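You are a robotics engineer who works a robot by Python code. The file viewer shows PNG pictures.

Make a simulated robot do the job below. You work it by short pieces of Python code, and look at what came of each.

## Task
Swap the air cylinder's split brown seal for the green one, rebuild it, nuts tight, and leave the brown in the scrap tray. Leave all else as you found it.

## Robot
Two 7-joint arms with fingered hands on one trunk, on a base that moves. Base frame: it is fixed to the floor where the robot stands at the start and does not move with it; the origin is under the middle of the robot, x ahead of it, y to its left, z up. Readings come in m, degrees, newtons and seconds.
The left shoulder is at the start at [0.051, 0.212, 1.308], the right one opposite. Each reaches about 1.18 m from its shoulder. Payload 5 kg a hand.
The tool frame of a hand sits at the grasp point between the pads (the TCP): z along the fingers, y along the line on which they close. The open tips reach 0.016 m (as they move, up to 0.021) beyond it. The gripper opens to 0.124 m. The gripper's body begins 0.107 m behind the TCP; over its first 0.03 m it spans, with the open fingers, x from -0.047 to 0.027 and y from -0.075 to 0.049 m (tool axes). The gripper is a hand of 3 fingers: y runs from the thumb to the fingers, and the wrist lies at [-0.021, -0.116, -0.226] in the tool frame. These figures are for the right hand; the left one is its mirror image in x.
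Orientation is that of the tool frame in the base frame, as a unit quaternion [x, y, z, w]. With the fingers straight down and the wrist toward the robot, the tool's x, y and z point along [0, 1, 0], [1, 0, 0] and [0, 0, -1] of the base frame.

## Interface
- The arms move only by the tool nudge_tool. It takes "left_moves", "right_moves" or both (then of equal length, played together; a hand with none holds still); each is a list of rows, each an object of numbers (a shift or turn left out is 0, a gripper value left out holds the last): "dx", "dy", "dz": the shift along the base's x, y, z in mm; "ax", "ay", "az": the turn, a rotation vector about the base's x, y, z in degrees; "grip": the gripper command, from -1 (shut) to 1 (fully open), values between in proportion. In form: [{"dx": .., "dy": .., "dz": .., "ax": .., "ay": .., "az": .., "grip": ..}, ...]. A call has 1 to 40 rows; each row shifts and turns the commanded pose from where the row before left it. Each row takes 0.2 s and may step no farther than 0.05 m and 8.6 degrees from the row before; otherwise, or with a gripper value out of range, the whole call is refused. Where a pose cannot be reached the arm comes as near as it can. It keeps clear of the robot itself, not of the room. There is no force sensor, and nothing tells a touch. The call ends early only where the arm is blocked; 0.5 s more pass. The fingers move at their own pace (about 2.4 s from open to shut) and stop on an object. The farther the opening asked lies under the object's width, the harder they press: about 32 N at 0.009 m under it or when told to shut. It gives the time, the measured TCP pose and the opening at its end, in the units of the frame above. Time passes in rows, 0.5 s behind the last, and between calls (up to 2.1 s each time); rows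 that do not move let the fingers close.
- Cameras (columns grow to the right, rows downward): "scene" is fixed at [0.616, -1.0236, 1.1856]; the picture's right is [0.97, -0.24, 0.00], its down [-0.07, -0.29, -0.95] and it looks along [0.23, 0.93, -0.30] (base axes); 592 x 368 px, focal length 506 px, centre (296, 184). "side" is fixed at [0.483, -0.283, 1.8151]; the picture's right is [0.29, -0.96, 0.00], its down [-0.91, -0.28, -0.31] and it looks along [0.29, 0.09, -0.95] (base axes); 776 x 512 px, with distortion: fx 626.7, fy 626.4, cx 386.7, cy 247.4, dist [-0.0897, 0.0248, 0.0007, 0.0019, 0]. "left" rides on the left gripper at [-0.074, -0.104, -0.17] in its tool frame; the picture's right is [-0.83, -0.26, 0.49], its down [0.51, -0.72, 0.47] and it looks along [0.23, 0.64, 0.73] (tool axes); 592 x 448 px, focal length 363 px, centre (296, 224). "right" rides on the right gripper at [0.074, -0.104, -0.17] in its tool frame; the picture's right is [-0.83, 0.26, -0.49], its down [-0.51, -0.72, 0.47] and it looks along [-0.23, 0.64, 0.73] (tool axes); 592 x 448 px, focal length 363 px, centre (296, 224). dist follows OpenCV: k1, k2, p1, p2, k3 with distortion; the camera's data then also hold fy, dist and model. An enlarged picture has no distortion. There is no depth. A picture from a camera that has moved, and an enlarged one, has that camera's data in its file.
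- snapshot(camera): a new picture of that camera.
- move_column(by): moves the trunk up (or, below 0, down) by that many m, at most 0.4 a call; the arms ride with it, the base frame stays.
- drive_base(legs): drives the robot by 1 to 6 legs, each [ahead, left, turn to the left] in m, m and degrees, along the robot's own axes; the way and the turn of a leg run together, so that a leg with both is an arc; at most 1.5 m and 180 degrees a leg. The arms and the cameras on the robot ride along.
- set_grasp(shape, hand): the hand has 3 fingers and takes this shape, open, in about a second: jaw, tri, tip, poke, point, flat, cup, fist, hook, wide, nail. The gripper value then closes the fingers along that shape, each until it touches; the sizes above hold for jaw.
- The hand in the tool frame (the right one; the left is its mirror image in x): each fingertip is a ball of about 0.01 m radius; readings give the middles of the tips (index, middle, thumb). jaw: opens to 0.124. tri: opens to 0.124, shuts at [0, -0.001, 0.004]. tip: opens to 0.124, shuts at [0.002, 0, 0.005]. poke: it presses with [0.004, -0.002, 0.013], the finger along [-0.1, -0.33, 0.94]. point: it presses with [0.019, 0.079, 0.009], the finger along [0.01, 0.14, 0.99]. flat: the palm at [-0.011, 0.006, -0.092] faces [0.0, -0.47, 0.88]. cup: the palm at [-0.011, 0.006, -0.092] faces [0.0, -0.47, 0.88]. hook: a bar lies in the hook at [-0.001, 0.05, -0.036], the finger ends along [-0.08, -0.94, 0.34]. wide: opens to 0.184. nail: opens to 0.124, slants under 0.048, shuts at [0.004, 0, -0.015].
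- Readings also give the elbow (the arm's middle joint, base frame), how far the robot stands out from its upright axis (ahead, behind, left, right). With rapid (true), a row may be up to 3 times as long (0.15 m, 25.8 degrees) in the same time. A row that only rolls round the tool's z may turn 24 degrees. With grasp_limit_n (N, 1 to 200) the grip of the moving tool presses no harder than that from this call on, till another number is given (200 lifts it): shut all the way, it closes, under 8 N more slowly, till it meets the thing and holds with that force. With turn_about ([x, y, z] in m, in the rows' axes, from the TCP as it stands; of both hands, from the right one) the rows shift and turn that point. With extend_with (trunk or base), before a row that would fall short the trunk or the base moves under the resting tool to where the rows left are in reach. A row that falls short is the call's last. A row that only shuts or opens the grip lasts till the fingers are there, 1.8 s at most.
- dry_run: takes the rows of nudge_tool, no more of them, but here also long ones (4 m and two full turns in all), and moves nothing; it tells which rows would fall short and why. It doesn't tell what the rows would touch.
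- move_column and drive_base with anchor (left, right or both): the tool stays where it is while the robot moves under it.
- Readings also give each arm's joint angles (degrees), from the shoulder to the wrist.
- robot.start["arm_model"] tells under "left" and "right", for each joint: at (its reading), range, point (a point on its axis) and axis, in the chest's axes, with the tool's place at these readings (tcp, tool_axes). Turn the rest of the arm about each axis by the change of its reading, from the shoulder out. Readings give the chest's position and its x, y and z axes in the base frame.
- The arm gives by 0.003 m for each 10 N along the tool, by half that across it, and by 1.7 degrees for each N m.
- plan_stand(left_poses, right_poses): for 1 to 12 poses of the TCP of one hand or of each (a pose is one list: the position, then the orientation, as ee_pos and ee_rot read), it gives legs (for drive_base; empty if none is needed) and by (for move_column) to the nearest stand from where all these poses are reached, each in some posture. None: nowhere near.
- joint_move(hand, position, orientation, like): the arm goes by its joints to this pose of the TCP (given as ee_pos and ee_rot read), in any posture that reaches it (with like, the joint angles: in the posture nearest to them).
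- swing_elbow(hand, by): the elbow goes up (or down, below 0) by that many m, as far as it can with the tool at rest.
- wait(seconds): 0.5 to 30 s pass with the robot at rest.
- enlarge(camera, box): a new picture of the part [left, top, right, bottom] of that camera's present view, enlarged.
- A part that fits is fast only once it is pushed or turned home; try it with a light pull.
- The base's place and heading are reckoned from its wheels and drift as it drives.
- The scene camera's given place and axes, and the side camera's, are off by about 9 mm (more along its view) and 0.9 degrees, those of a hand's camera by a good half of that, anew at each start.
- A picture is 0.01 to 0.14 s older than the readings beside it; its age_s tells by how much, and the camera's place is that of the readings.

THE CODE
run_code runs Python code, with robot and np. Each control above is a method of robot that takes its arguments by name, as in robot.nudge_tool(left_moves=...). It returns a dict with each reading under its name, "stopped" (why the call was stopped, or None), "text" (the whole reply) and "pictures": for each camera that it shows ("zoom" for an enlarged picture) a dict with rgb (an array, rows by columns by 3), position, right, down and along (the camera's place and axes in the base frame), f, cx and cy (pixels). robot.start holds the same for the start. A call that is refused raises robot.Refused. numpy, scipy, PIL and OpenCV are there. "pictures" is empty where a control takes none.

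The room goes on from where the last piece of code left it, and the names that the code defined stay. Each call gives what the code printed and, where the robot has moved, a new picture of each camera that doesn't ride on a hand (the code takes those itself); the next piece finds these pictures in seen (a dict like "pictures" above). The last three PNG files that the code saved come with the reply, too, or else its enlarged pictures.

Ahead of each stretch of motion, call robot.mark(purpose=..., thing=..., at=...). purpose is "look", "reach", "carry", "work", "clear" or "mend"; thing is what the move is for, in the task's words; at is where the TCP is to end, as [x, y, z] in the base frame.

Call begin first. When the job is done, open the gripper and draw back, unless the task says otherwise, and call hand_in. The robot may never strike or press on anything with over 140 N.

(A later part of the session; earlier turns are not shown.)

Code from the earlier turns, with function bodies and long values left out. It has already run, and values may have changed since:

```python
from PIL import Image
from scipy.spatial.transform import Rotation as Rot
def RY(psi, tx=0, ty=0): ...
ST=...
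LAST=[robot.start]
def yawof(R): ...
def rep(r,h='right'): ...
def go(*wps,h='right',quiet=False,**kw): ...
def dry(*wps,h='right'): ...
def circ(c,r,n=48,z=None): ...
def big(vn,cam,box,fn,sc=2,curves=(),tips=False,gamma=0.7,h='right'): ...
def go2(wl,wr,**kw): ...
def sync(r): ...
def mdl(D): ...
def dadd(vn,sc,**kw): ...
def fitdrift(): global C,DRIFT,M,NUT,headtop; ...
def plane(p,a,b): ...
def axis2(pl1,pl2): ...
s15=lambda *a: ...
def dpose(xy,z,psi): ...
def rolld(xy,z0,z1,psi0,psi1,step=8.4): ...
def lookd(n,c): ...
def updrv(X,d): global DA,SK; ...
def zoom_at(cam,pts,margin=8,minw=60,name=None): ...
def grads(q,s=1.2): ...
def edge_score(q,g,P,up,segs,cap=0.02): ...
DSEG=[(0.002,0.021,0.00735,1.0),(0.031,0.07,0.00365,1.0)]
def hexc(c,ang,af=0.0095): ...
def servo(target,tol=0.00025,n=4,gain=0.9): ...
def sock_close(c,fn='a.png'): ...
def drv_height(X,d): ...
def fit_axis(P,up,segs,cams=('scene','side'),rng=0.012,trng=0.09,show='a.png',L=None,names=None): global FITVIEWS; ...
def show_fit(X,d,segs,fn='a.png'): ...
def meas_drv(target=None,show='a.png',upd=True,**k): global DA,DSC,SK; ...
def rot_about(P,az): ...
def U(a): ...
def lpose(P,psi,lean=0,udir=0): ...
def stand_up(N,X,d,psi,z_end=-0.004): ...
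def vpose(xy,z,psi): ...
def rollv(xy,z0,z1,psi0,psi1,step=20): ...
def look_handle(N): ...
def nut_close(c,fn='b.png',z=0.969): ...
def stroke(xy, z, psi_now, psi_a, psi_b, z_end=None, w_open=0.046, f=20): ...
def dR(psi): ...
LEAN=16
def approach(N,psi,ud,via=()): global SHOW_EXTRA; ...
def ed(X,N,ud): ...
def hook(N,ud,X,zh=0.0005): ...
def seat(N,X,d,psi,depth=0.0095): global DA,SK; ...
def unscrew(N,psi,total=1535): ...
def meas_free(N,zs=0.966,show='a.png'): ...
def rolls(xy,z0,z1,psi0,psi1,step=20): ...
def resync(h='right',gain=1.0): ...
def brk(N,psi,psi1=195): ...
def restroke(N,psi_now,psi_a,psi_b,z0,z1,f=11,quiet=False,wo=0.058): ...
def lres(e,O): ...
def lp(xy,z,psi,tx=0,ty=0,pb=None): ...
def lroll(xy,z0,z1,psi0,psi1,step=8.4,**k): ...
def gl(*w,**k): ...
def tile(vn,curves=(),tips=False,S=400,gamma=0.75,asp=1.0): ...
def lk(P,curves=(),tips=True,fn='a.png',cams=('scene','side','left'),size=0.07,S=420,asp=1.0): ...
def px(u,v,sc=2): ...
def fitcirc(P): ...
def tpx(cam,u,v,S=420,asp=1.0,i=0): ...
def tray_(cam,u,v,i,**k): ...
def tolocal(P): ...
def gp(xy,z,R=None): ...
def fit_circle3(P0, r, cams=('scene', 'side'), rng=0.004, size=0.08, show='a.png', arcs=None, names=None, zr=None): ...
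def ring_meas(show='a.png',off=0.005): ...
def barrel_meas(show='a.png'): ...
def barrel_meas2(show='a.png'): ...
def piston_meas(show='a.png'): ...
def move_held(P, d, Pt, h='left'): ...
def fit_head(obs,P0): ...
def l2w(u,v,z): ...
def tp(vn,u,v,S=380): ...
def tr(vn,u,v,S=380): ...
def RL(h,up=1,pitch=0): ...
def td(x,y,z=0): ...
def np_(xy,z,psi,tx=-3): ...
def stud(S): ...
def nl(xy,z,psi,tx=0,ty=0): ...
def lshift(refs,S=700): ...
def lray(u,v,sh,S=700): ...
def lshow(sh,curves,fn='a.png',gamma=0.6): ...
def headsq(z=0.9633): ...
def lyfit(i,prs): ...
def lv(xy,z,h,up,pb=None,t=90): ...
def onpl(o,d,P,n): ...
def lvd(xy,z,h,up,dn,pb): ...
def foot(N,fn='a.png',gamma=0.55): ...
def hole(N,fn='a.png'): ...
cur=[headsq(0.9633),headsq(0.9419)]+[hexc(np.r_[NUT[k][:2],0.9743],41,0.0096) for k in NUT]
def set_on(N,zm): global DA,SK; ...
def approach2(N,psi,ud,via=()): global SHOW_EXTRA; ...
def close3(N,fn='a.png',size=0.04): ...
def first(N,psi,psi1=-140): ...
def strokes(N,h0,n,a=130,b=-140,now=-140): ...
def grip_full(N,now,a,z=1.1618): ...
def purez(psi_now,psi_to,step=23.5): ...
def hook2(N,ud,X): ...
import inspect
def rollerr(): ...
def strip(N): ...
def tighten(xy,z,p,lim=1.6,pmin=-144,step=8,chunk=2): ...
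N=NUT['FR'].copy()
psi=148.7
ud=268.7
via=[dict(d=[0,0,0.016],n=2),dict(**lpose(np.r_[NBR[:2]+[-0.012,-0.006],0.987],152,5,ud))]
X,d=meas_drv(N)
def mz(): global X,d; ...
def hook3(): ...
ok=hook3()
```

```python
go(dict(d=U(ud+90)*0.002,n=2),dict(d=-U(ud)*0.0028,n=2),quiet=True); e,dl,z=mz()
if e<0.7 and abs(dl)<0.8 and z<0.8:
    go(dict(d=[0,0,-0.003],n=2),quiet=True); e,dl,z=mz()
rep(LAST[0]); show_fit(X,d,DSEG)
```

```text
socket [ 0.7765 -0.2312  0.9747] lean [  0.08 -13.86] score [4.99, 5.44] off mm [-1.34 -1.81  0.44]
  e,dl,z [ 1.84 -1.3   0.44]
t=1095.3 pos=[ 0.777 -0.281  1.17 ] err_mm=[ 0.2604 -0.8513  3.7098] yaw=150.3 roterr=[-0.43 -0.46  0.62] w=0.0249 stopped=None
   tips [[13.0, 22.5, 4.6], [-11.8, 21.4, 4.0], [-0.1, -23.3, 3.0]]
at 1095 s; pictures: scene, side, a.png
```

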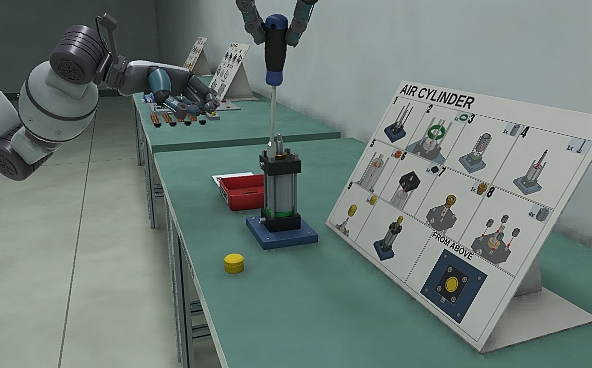

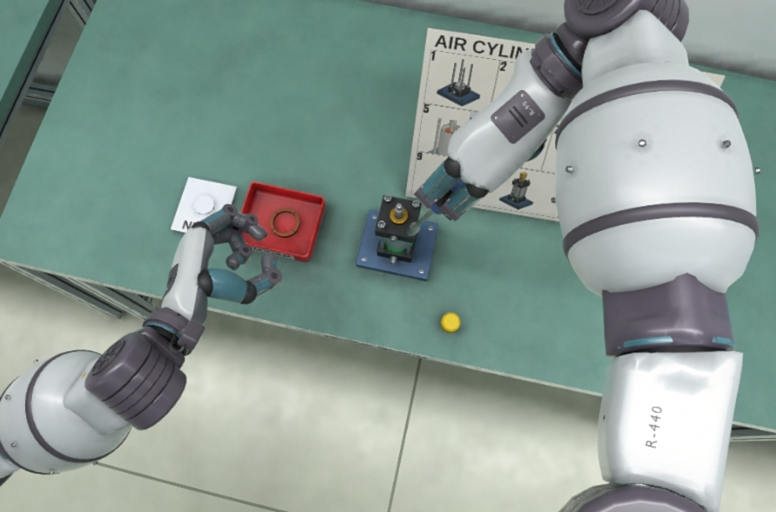

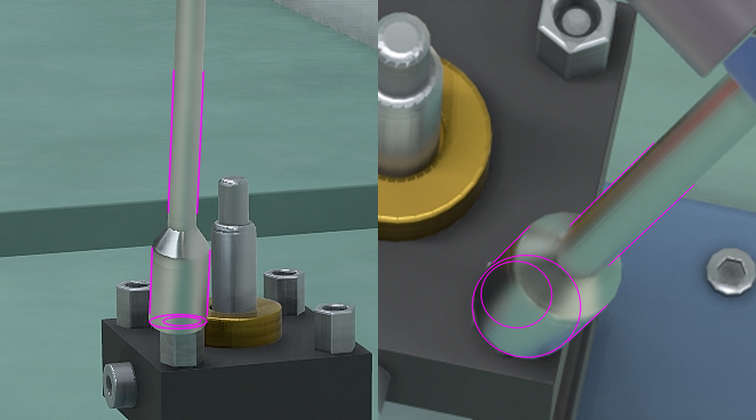

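```python
cmd=ST['right']; R0=cmd['R']; p0=cmd['p'].copy()
def tw(a,dz=0,sh=np.zeros(3)):
    Q=Rot.from_rotvec(d*np.radians(a)); return dict(p=X+Q.apply(p0-X)+[0,0,dz]+sh,R=Q*R0)
sh=U(ud+90)*0.0008+U(ud)*0.0005
go(tw(7,0,sh),tw(0,0,sh),tw(-7,0,sh),tw(0,0,sh),quiet=True); e,dl,z=mz(); rep(LAST[0]); show_fit(X,d,DSEG)
```

```text
socket [ 0.7734 -0.2336  0.975 ] lean [  1.26 -12.9 ] score [5.17, 5.99] off mm [-4.47 -4.22  0.71]
  e,dl,z [ 4.32 -4.37  0.71]
t=1096.6 pos=[ 0.7785 -0.2778  1.1722] err_mm=[0.972  2.8667 5.9098] yaw=150.1 roterr=[-0.16 -0.42  0.43] w=0.025 stopped=None
   tips [[13.1, 21.7, 3.6], [-11.3, 20.2, 3.9], [2.5, -23.1, 3.8]]
at 1097 s; pictures: scene, side, a.png
```

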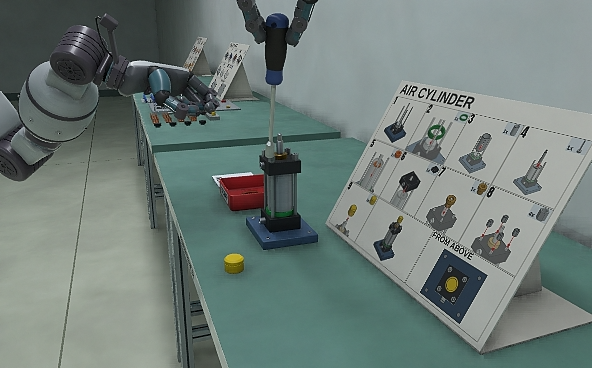

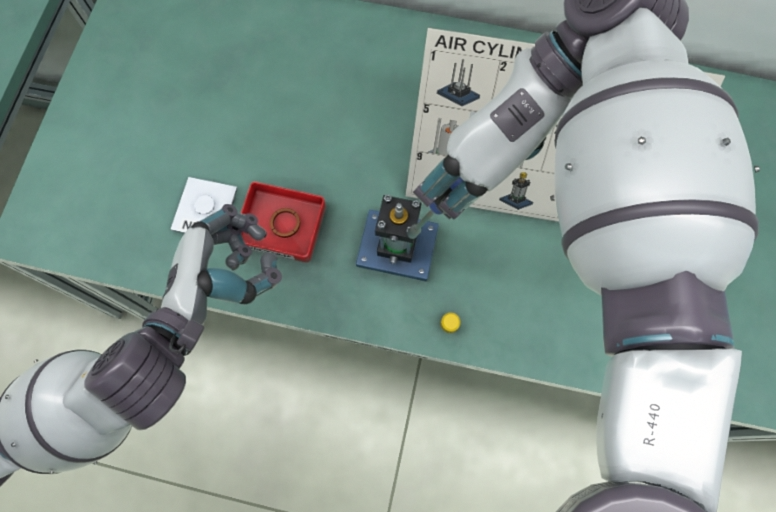

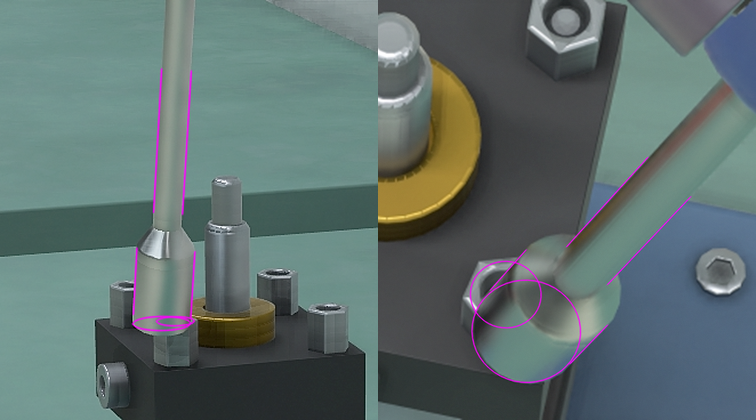

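```python
foot(N,'b.png'); hole(N,'c.png')
```

```text
at 1097 s; pictures: b.png, c.png
```

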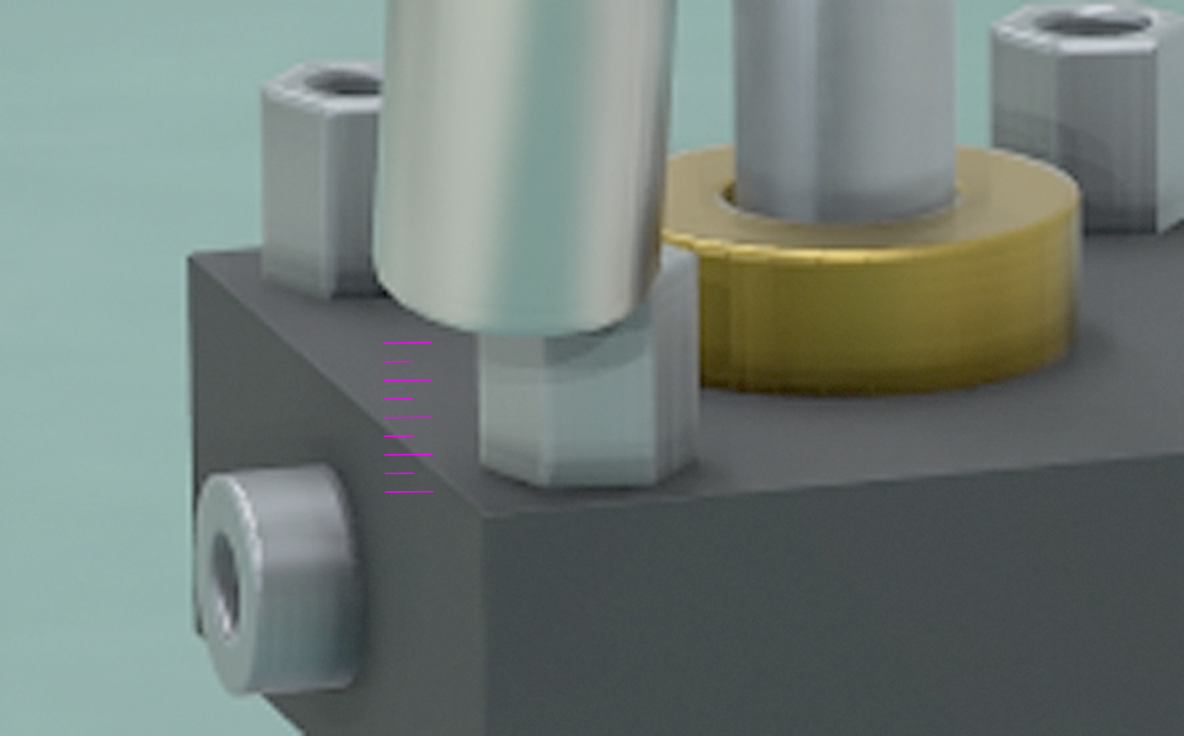

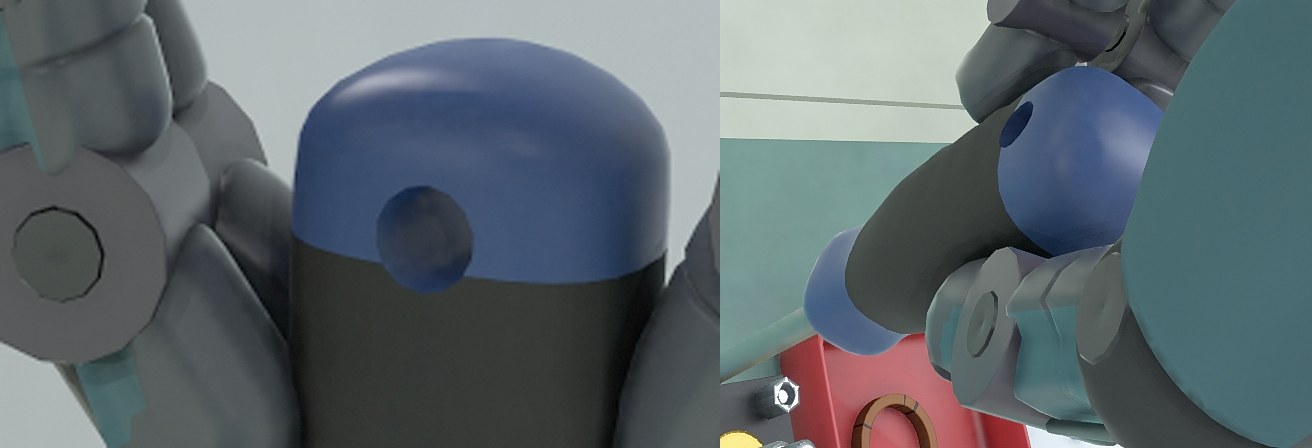

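```python
go(dict(d=[0,0,0.002]),dict(d=U(ud+90)*0.002-U(ud)*0.001,n=2),dict(n=2),grasp_limit_n=24,quiet=True); e,dl,z=mz(); rep(LAST[0]); show_fit(X,d,DSEG)
```

```text
socket [ 0.7782 -0.2314  0.9759] lean [  0.54 -13.45] score [5.39, 5.54] off mm [ 0.39 -1.96  1.65]
  e,dl,z [1.95 0.43 1.65]
t=1097.6 pos=[ 0.78   -0.2792  1.1721] err_mm=[0.4498 0.5124 3.8098] yaw=150.1 roterr=[-0.16 -0.42  0.43] w=0.0241 stopped=None
   tips [[13.3, 22.6, 5.3], [-13.1, 19.4, 5.0], [1.2, -22.1, 3.5]]
at 1098 s; pictures: scene, side, a.png
```

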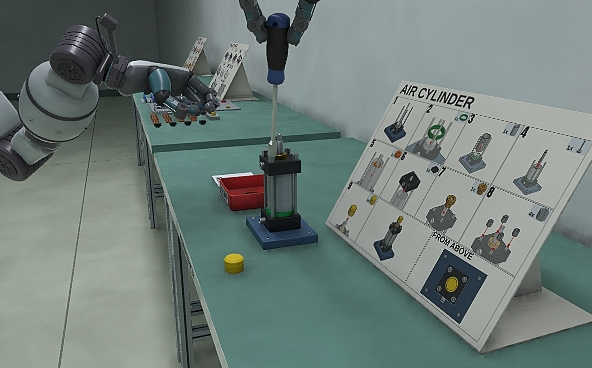

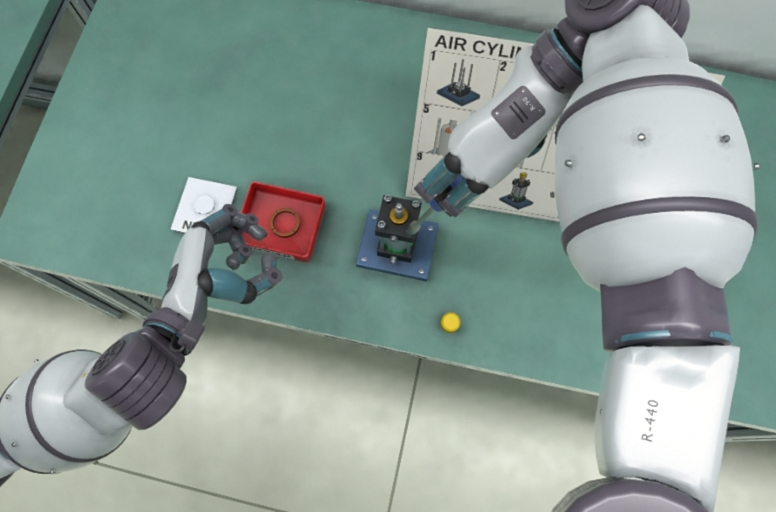

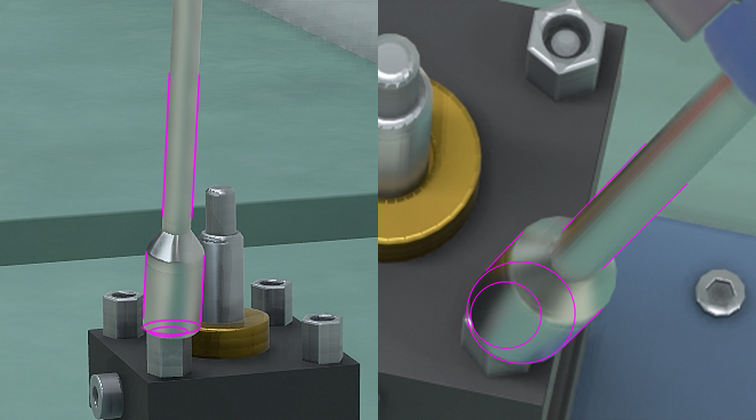

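```python
go(dict(d=[0,0,-0.0015]-U(ud+90)*0.0003-U(ud)*0.0003,n=2),dict(d=-U(ud)*0.002,n=2),quiet=True); e,dl,z=mz()
if e<0.7 and abs(dl)<0.8 and z<0.8:
    go(dict(d=[0,0,-0.003],n=2),quiet=True); e,dl,z=mz()
rep(LAST[0]); show_fit(X,d,DSEG)
```

```text
socket [ 0.7785 -0.2304  0.9742] lean [  0.65 -13.5 ] score [5.56, 5.41] off mm [ 0.63 -1.02 -0.11]
  e,dl,z [ 1.01  0.66 -0.11]
t=1098.6 pos=[ 0.7806 -0.2791  1.1706] err_mm=[ 1.2976 -1.6939  3.8098] yaw=150.1 roterr=[-0.16 -0.42  0.43] w=0.0241 stopped=None
   tips [[13.3, 22.6, 5.3], [-13.1, 19.4, 5.0], [1.2, -22.1, 3.5]]
at 1099 s; pictures: scene, side, a.png
```

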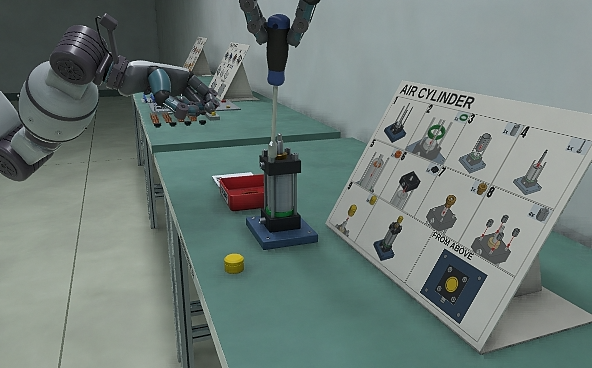

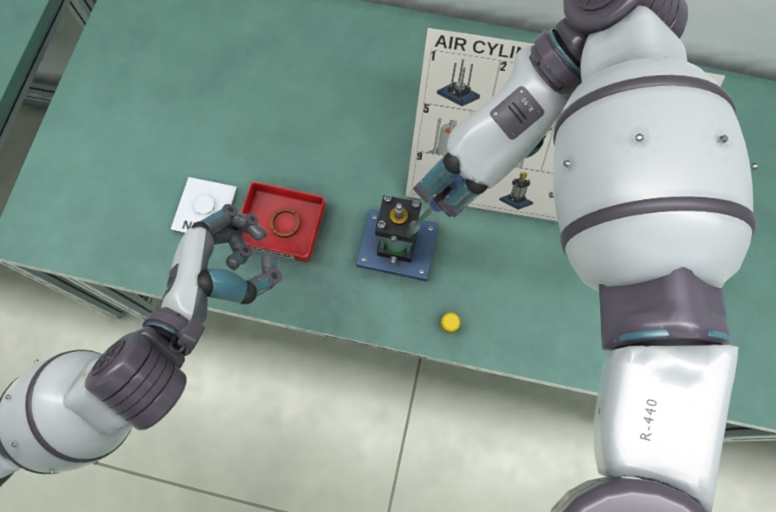

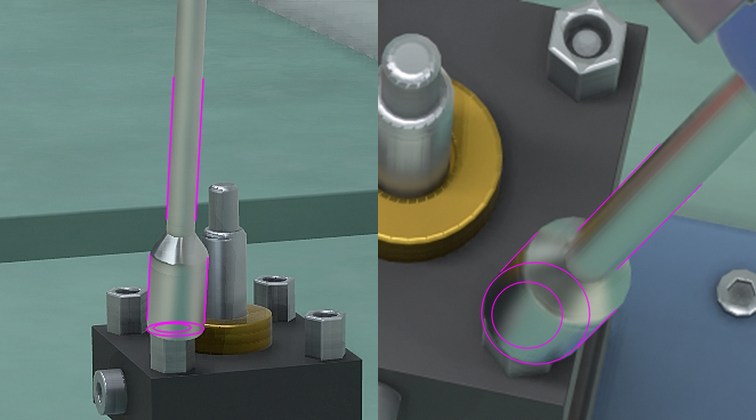

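```python
go(dict(d=-U(ud)*0.0014-U(ud+90)*0.0009,n=2),quiet=True); e,dl,z=mz()
if e<0.7 and abs(dl)<0.8 and z<0.8:
    go(dict(d=[0,0,-0.003],n=2),quiet=True); e,dl,z=mz()
rep(LAST[0]); show_fit(X,d,DSEG); foot(N,'b.png')
```

```text
socket [ 0.7782 -0.2294  0.9739] lean [  0.53 -12.95] score [5.55, 5.37] off mm [ 0.4  -0.04 -0.32]
  e,dl,z [ 0.03  0.4  -0.32]
socket [ 0.7779 -0.2292  0.9729] lean [  0.64 -13.  ] score [5.6, 5.3] off mm [ 0.09  0.17 -1.41]
  e,dl,z [-0.17  0.09 -1.41]
t=1100.2 pos=[ 0.7804 -0.2762  1.1676] err_mm=[ 1.9656 -0.2139  3.8098] yaw=150.1 roterr=[-0.25 -0.48  0.42] w=0.0242 stopped=None
   tips [[12.0, 21.1, 3.6], [-13.1, 19.4, 5.0], [-0.2, -21.4, 2.9]]
at 1100 s; pictures: scene, side, a.png, b.png
```

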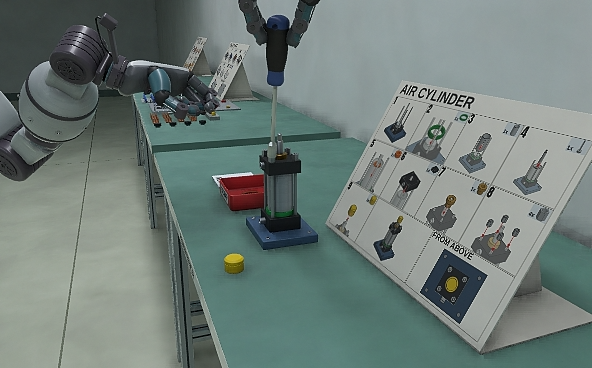

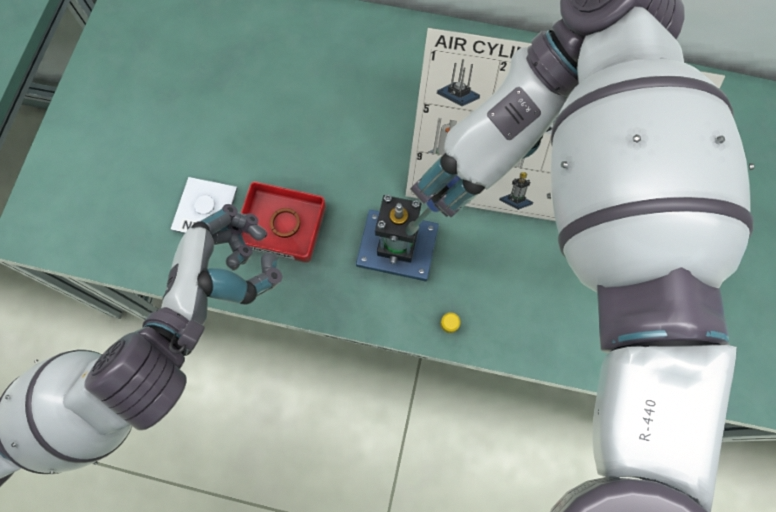

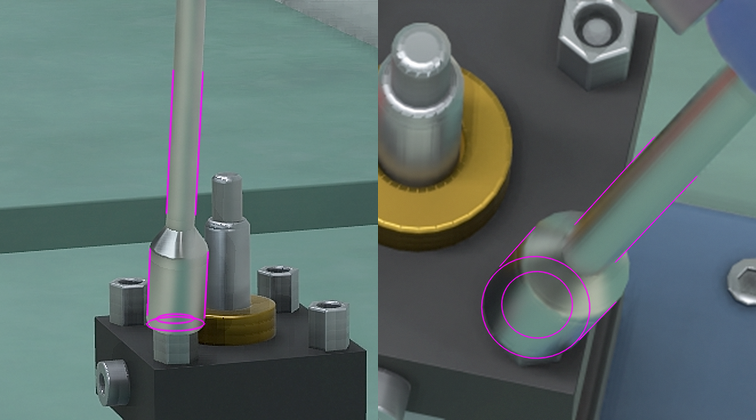

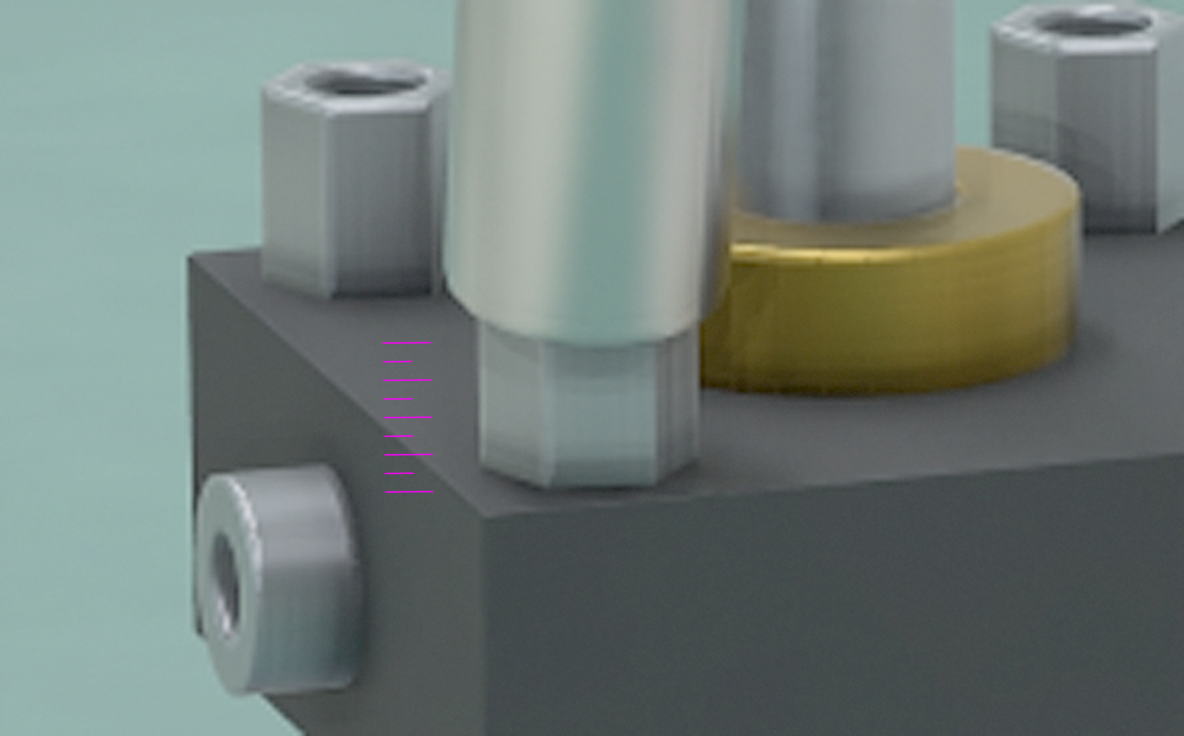

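```python
cmd=ST['right']; SK=cmd['R'].inv().apply(X-cmd['p']); DA=cmd['R'].inv().apply(-d)
w=stand_up(N,X,d,psi,-0.0075); w[0]=dict(d=[0,0,-0.0012])
go(*w)
X,d=meas_drv(N,upd=False); foot(N,'b.png')
```

```text
t=1102.0 pos=[ 0.7786 -0.272   1.1682] err_mm=[ -1.9048 -43.7596   4.8807] yaw=-170.4 roterr=[   8.14   11.99 -107.42] w=0.0243 stopped=None
   tips [[12.0, 21.1, 3.6], [-13.1, 19.4, 5.0], [-0.2, -21.4, 2.9]]
socket [ 0.7769 -0.2329  0.9709] lean [ 2.59 -2.12] score [5.62, 3.76] off mm [-0.91 -3.51 -3.4 ]
at 1102 s; pictures: scene, side, a.png, b.png
```

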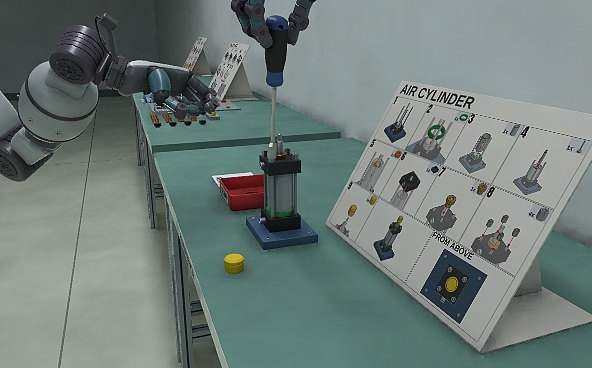

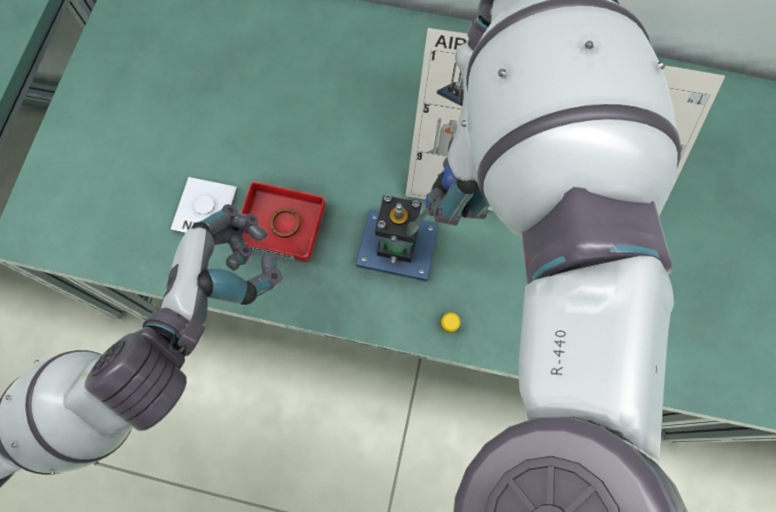

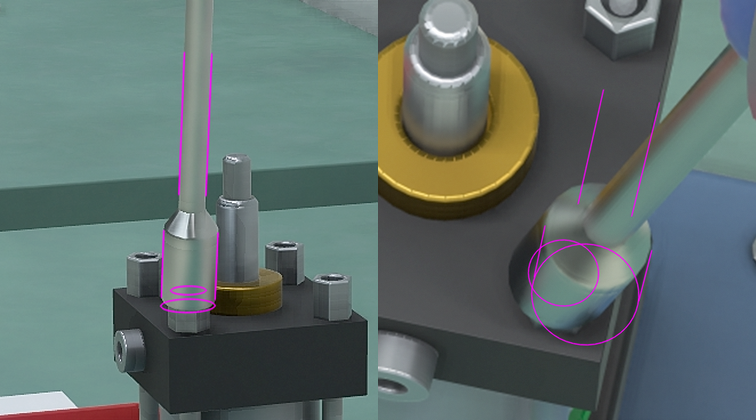

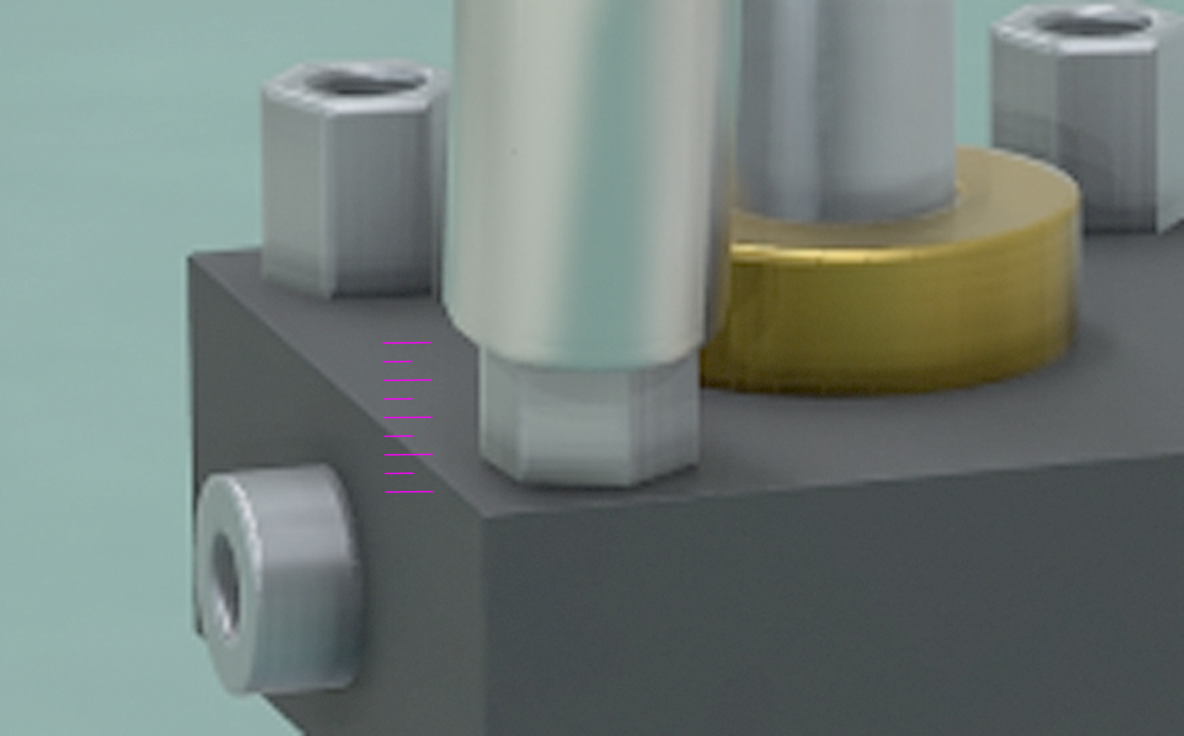

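```python
print(LAST[0]['text'][:700])
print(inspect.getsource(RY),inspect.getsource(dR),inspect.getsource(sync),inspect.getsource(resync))
import types,dis
sus={'R0','p0','sh','tw','z','e','dl','p','w','ok','mz','strip','ims','r','a','b','k','f','vn','Rm','cmd','via','xy','h0','NFL','NBR'}
for n,fn_ in list(globals().items()):
    if isinstance(fn_,types.FunctionType):
        def gl_(co):
            s={i.argval for i in dis.get_instructions(co) if i.opname=='LOAD_GLOBAL'}
            for c_ in co.co_consts:
                if isinstance(c_,types.CodeType): s|=gl_(c_)
            return s
        s_=gl_(fn_.__code__)&sus
        if s_: print(n,s_)
```

```text
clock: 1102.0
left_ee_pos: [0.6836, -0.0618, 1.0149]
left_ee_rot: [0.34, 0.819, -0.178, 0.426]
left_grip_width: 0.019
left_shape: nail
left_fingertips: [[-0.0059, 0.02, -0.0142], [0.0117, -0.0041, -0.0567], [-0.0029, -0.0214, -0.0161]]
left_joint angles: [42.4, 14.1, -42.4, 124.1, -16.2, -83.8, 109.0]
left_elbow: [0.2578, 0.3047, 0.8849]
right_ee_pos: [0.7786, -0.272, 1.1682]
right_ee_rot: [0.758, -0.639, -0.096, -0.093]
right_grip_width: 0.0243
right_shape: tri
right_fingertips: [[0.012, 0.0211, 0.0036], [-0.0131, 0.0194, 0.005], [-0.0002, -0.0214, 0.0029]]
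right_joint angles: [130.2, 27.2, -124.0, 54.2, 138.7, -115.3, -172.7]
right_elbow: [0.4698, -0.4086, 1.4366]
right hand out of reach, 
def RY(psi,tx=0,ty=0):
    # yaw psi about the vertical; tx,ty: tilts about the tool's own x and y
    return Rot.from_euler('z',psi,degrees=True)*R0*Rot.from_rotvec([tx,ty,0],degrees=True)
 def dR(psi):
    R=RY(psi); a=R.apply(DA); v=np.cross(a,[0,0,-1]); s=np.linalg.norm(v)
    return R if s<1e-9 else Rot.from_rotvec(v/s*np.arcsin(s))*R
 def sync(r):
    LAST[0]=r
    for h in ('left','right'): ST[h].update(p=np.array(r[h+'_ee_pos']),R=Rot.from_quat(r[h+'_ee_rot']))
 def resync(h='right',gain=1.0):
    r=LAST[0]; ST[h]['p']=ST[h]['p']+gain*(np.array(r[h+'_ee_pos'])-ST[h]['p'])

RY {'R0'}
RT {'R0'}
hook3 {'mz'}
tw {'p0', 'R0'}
at 1102 s; pictures: none, as the robot has not moved
```

```python
R0=Rot.from_matrix(np.array([[0,1,0],[1,0,0],[0,0,-1.]]).T)
del tw
print(LAST[0]['text'][680:1400])
r=LAST[0]; ST['right'].update(p=np.array(r['right_ee_pos']),R=Rot.from_quat(r['right_ee_rot']))
print(yawof(ST['right']['R']))
cmd=ST['right']; SK=cmd['R'].inv().apply(N+[0,0,-0.003]-cmd['p']); DA=SK/np.linalg.norm(SK)
X,d=meas_drv(N); print(SK*1000,DA)
```

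```text
hand out of reach, approached as far as the arm can: row 7 (row 7: joint 6, 7 at its end (1 is at the shoulder); short by 0.001 m and 7.0 degrees)
right joints allow a turn about the tool's z of: [160.0, 0.0]
trunk travel left (down, up): [-0.496, 0.067]
robot x, y, heading: [-0.0002, 0.0031, -0.6]
stands out: [0.958, 0.26, 0.392, 0.496]
chest position: [0.0357, 0.0007, 1.3146]
chest axes: [[0.9385, -0.0064, -0.3452], [0.0069, 1.0, 0.0001], [0.3452, -0.0024, 0.9385]]
-170.4032474197598
socket [ 0.7778 -0.229   0.9715] lean [  0.3  -12.26] score [5.66, 5.03] off mm [ 0.01  0.45 -2.8 ]
[ 10.9523  -2.8206 201.0651] [ 0.0538 -0.0126  0.9985]
at 1102 s; pictures: a.png
```

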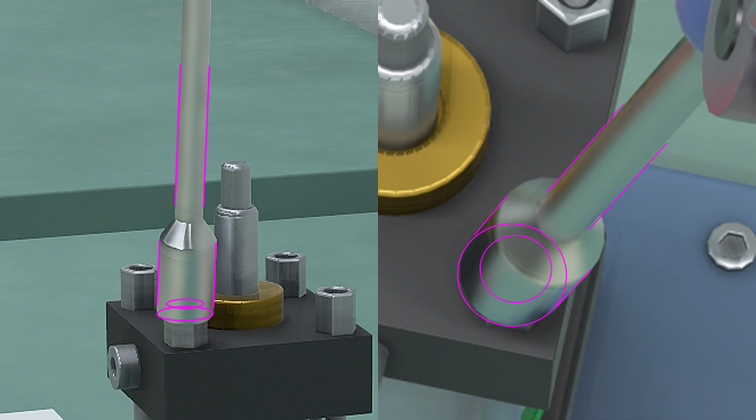

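```python
lean=np.degrees(np.arccos(d[2])); udir=np.degrees(np.arctan2(d[1],d[0])); n=5
w=[dict(**lpose([X[0],X[1],X[2]-0.0006+(N[2]-0.0078-X[2]+0.0006)*((i+1)/n)**2],189.6-5*(i+1),lean*(1-(i+1)/n),udir)) for i in range(n)]
print([np.round((x['R']*ST['right']['R'].inv()).as_rotvec(degrees=True),1) for x in w])
dry(*w)
```

```text
[array([-2.5,  0.9, -4.9]), array([-5. ,  1.6, -9.9]), array([ -7.4,   2.1, -14.9]), array([ -9.9,   2.3, -19.9]), array([-12.2,   2.4, -24.9])]
every row is in reach
right fingertips at the last pose, as now bent (base frame): [[0.753, -0.233, 1.16], [0.761, -0.21, 1.161], [0.798, -0.234, 1.161]]
at 1102 s; pictures: scene, side
```

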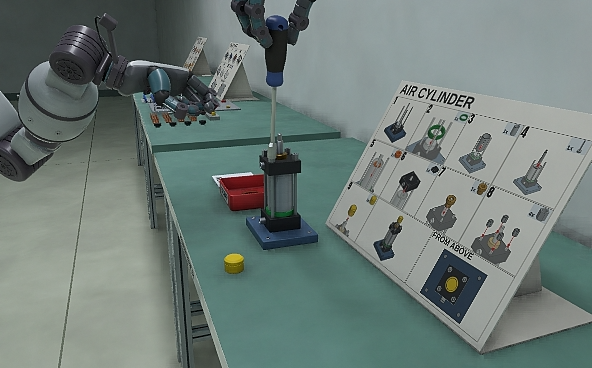

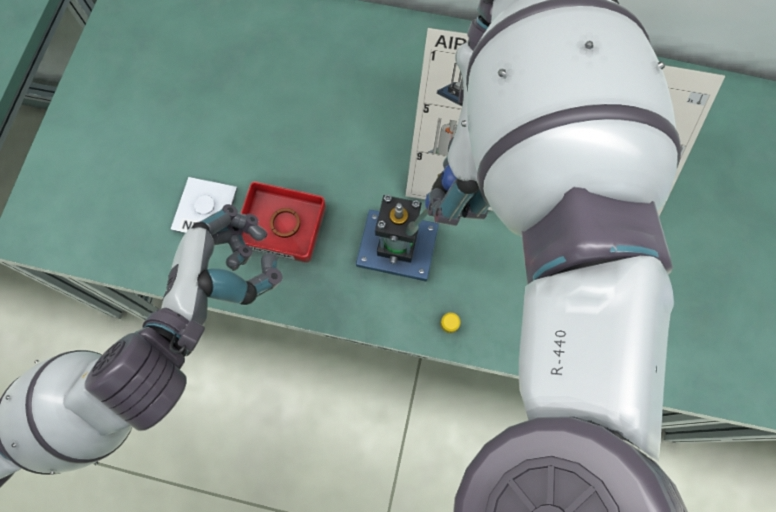

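```python
go(*w); psi=164.6
X,d=meas_drv(N,upd=False); foot(N,'b.png'); hole(N,'c.png')
```

```text
t=1103.4 pos=[ 0.7772 -0.2277  1.1657] err_mm=[-0.3951  1.0724 -2.1543] yaw=164.5 roterr=[-0.34 -0.17 -0.13] w=0.0234 stopped=None
   tips [[12.0, 21.1, 3.6], [-13.1, 19.4, 5.0], [-1.2, -22.2, 3.8]]
socket [ 0.7781 -0.2293  0.9636] lean [-0.44  0.72] score [6.27, 5.95] off mm [  0.23   0.1  -10.7 ]
at 1103 s; pictures: scene, side, a.png, b.png, c.png
```

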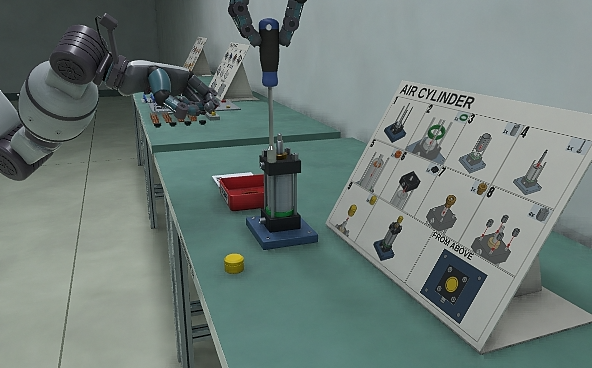

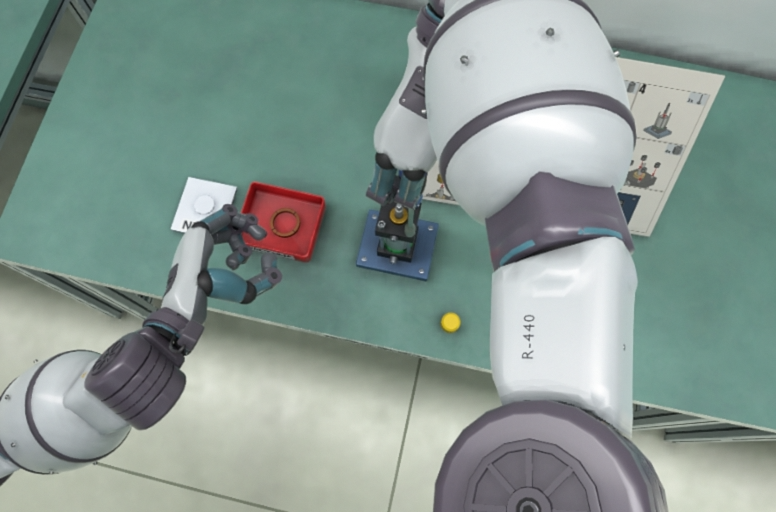

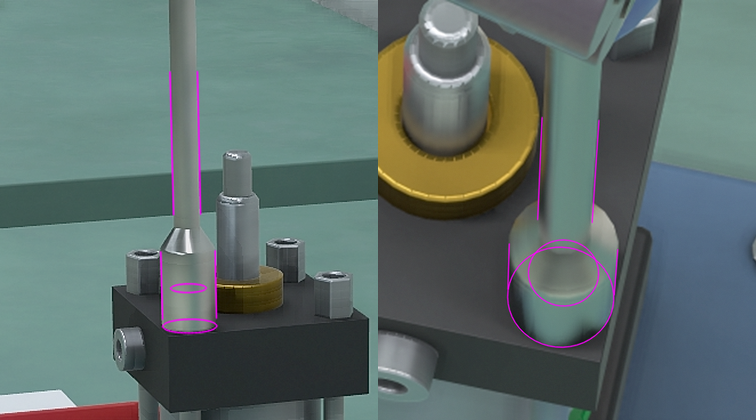

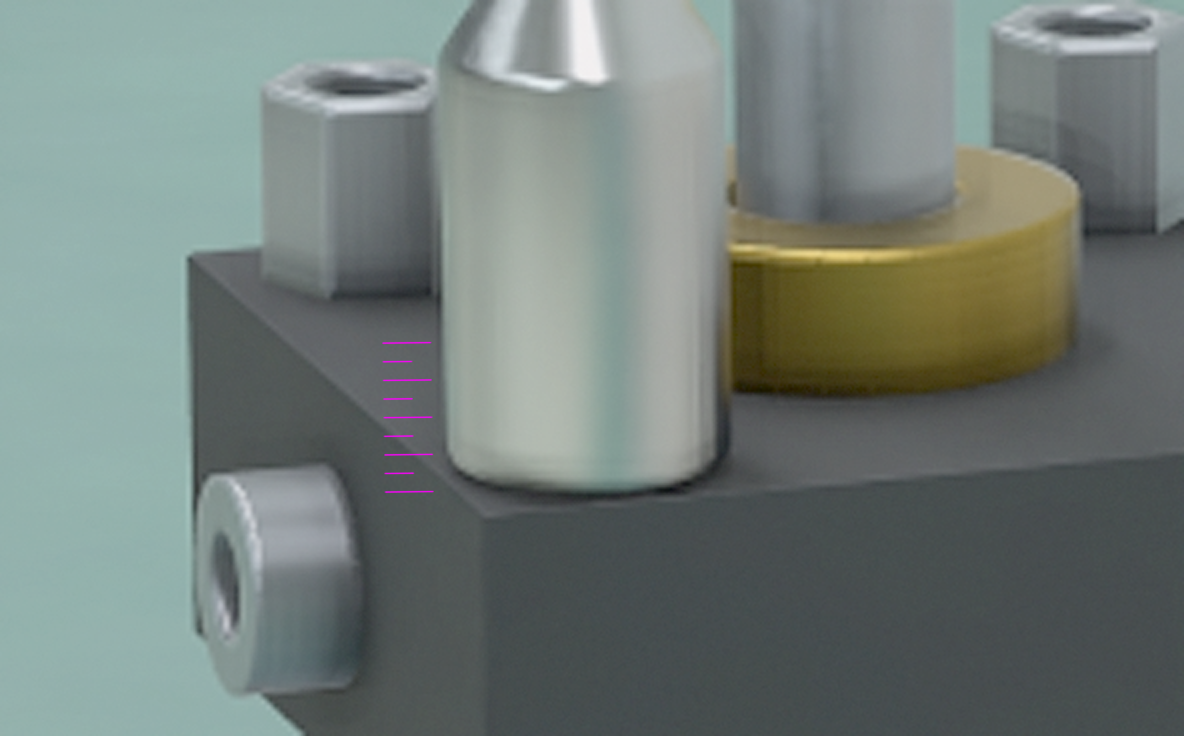

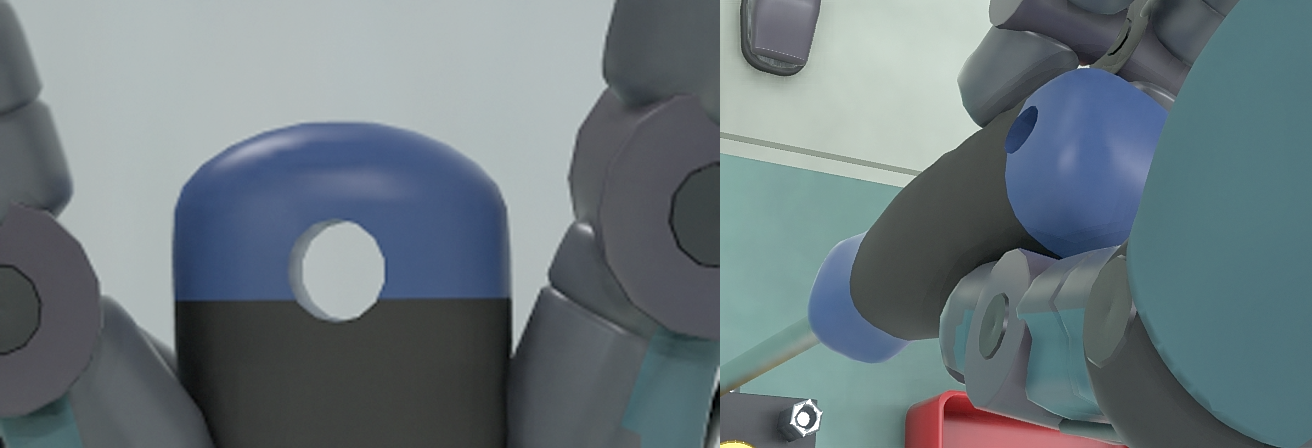

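```python
xy=N[:2]+[-0.0005,0.0005]; z=ST['right']['p'][2]+0.001
go(vpose(xy,z,160),*rollv(xy,z,z,160,120,13.4),*rollv(xy,z,z,120,40,20),*rollv(xy,z,z,40,4,12),grasp_limit_n=200)
big('h1','scene',[250,140,312,179],'b.png',sc=2,curves=cur[:2],gamma=0.6); hole(N)
```

```text
t=1106.1 pos=[ 0.7763 -0.2284  1.166 ] err_mm=[ 0.4894  0.3171 -2.8543] yaw=4.0 roterr=[ 0.18 -0.48 -0.03] w=0.0189 stopped=None
   tips [[12.9, 17.9, 4.0], [-11.6, 20.4, 5.3], [-2.2, -20.0, 2.7]]
at 1106 s; pictures: scene, side, b.png, a.png
```

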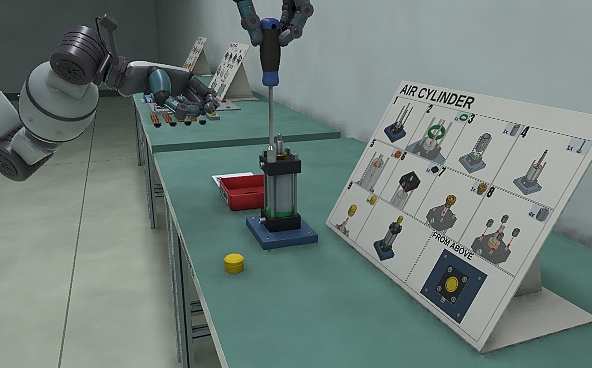

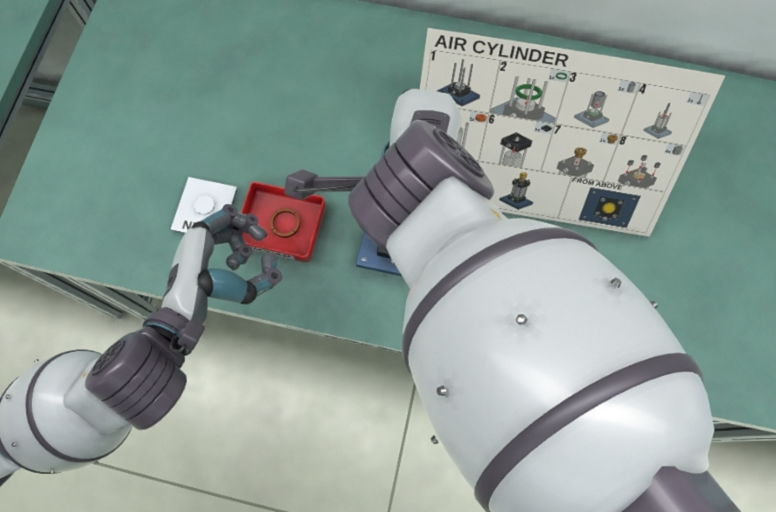

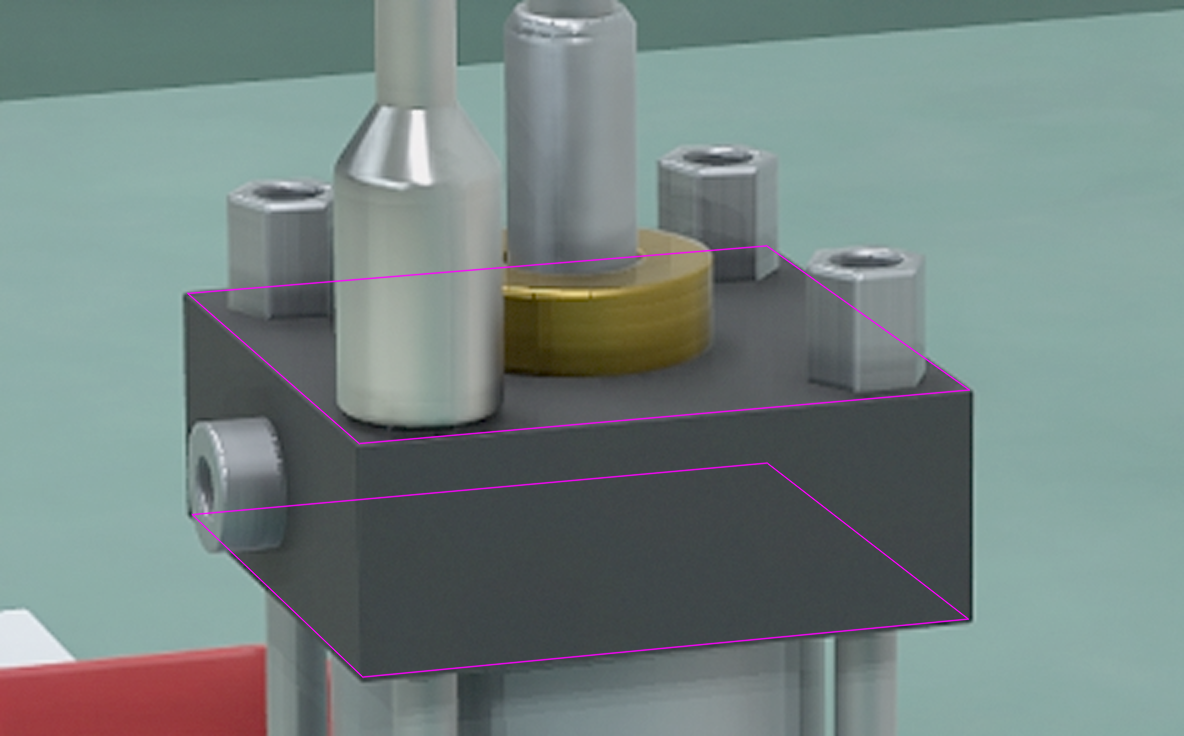

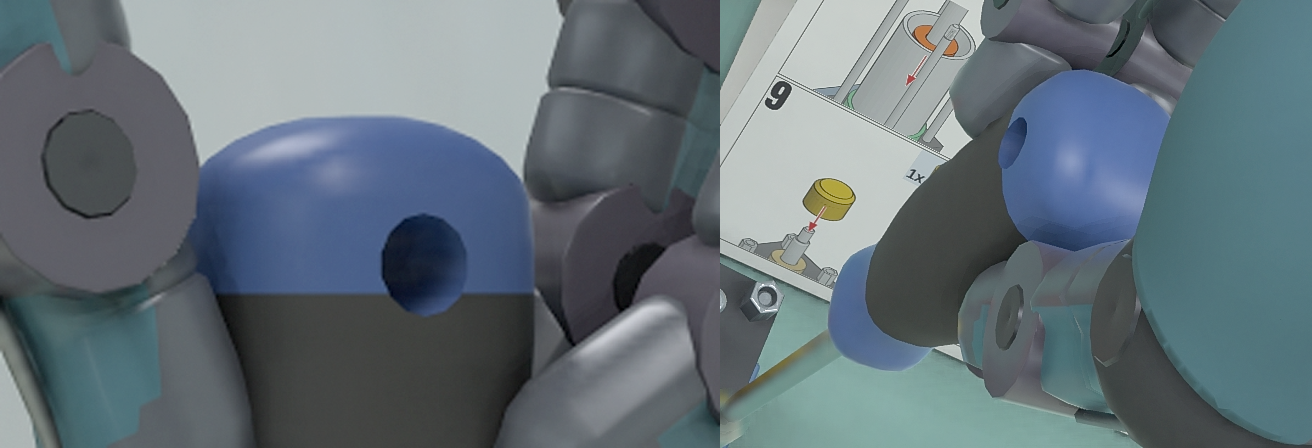

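```python
go(*rollv(xy,z,z+0.002,4,-44,8)); z+=0.002
ims=[strip(N)]; p=-44
while p>-143:
    r=go(*rollv(xy,z,z,p,max(p-16,-144),8)); p=max(p-16,-144); ims.append(strip(N))
    e=(Rot.from_quat(r['right_ee_rot'])*ST['right']['R'].inv()).as_rotvec(degrees=True)[2]
    if e>1.5 or not 0.010<r['right_grip_width']<0.026: break
print(p)
Image.fromarray(np.vstack([i[120:] for i in ims])).save('c.png')
big('h1','scene',[250,140,312,179],'b.png',sc=2,curves=cur[:2],gamma=0.6); hole(N)
```

```text
t=1107.8 pos=[ 0.7774 -0.2285  1.1656] err_mm=[ 0.9427 -0.8461 -5.2543] yaw=-43.5 roterr=[-0.08 -0.41  0.52] w=0.0179 stopped=None
   tips [[12.9, 17.9, 4.0], [-11.6, 20.4, 5.3], [-5.4, -20.4, 2.9]]
t=1108.7 pos=[ 0.7776 -0.2288  1.1655] err_mm=[ 0.7623 -1.3373 -5.3543] yaw=-58.8 roterr=[-0.13 -0.39  1.21] w=0.0179 stopped=None
   tips [[12.9, 17.9, 4.0], [-11.6, 20.4, 5.3], [-3.6, -20.6, 3.1]]
t=1109.6 pos=[ 0.7742 -0.2289  1.1655] err_mm=[-3.0561 -1.5163 -5.3543] yaw=-75.1 roterr=[-0.31 -0.27  0.93] w=0.018 stopped=None
   tips [[13.7, 20.2, 4.1], [-12.4, 15.4, 2.4], [-2.1, -20.2, 2.8]]
t=1110.4 pos=[ 0.7757 -0.2274  1.1658] err_mm=[-1.98    0.0231 -5.0543] yaw=-90.7 roterr=[-0.57  0.01  1.31] w=0.0176 stopped=None
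   tips [[13.2, 20.1, 5.1], [-14.1, 16.1, 4.0], [-4.7, -18.7, 3.4]]
t=1111.2 pos=[ 0.7759 -0.2277  1.1655] err_mm=[-2.1767 -0.1222 -5.3543] yaw=-106.4 roterr=[-0.55  0.2   1.56] w=0.0171 stopped=None
   tips [[12.8, 19.4, 3.8], [-14.1, 16.1, 4.0], [-7.3, -19.1, 1.9]]
-108
at 1111 s; pictures: scene, side, c.png, b.png, a.png
```

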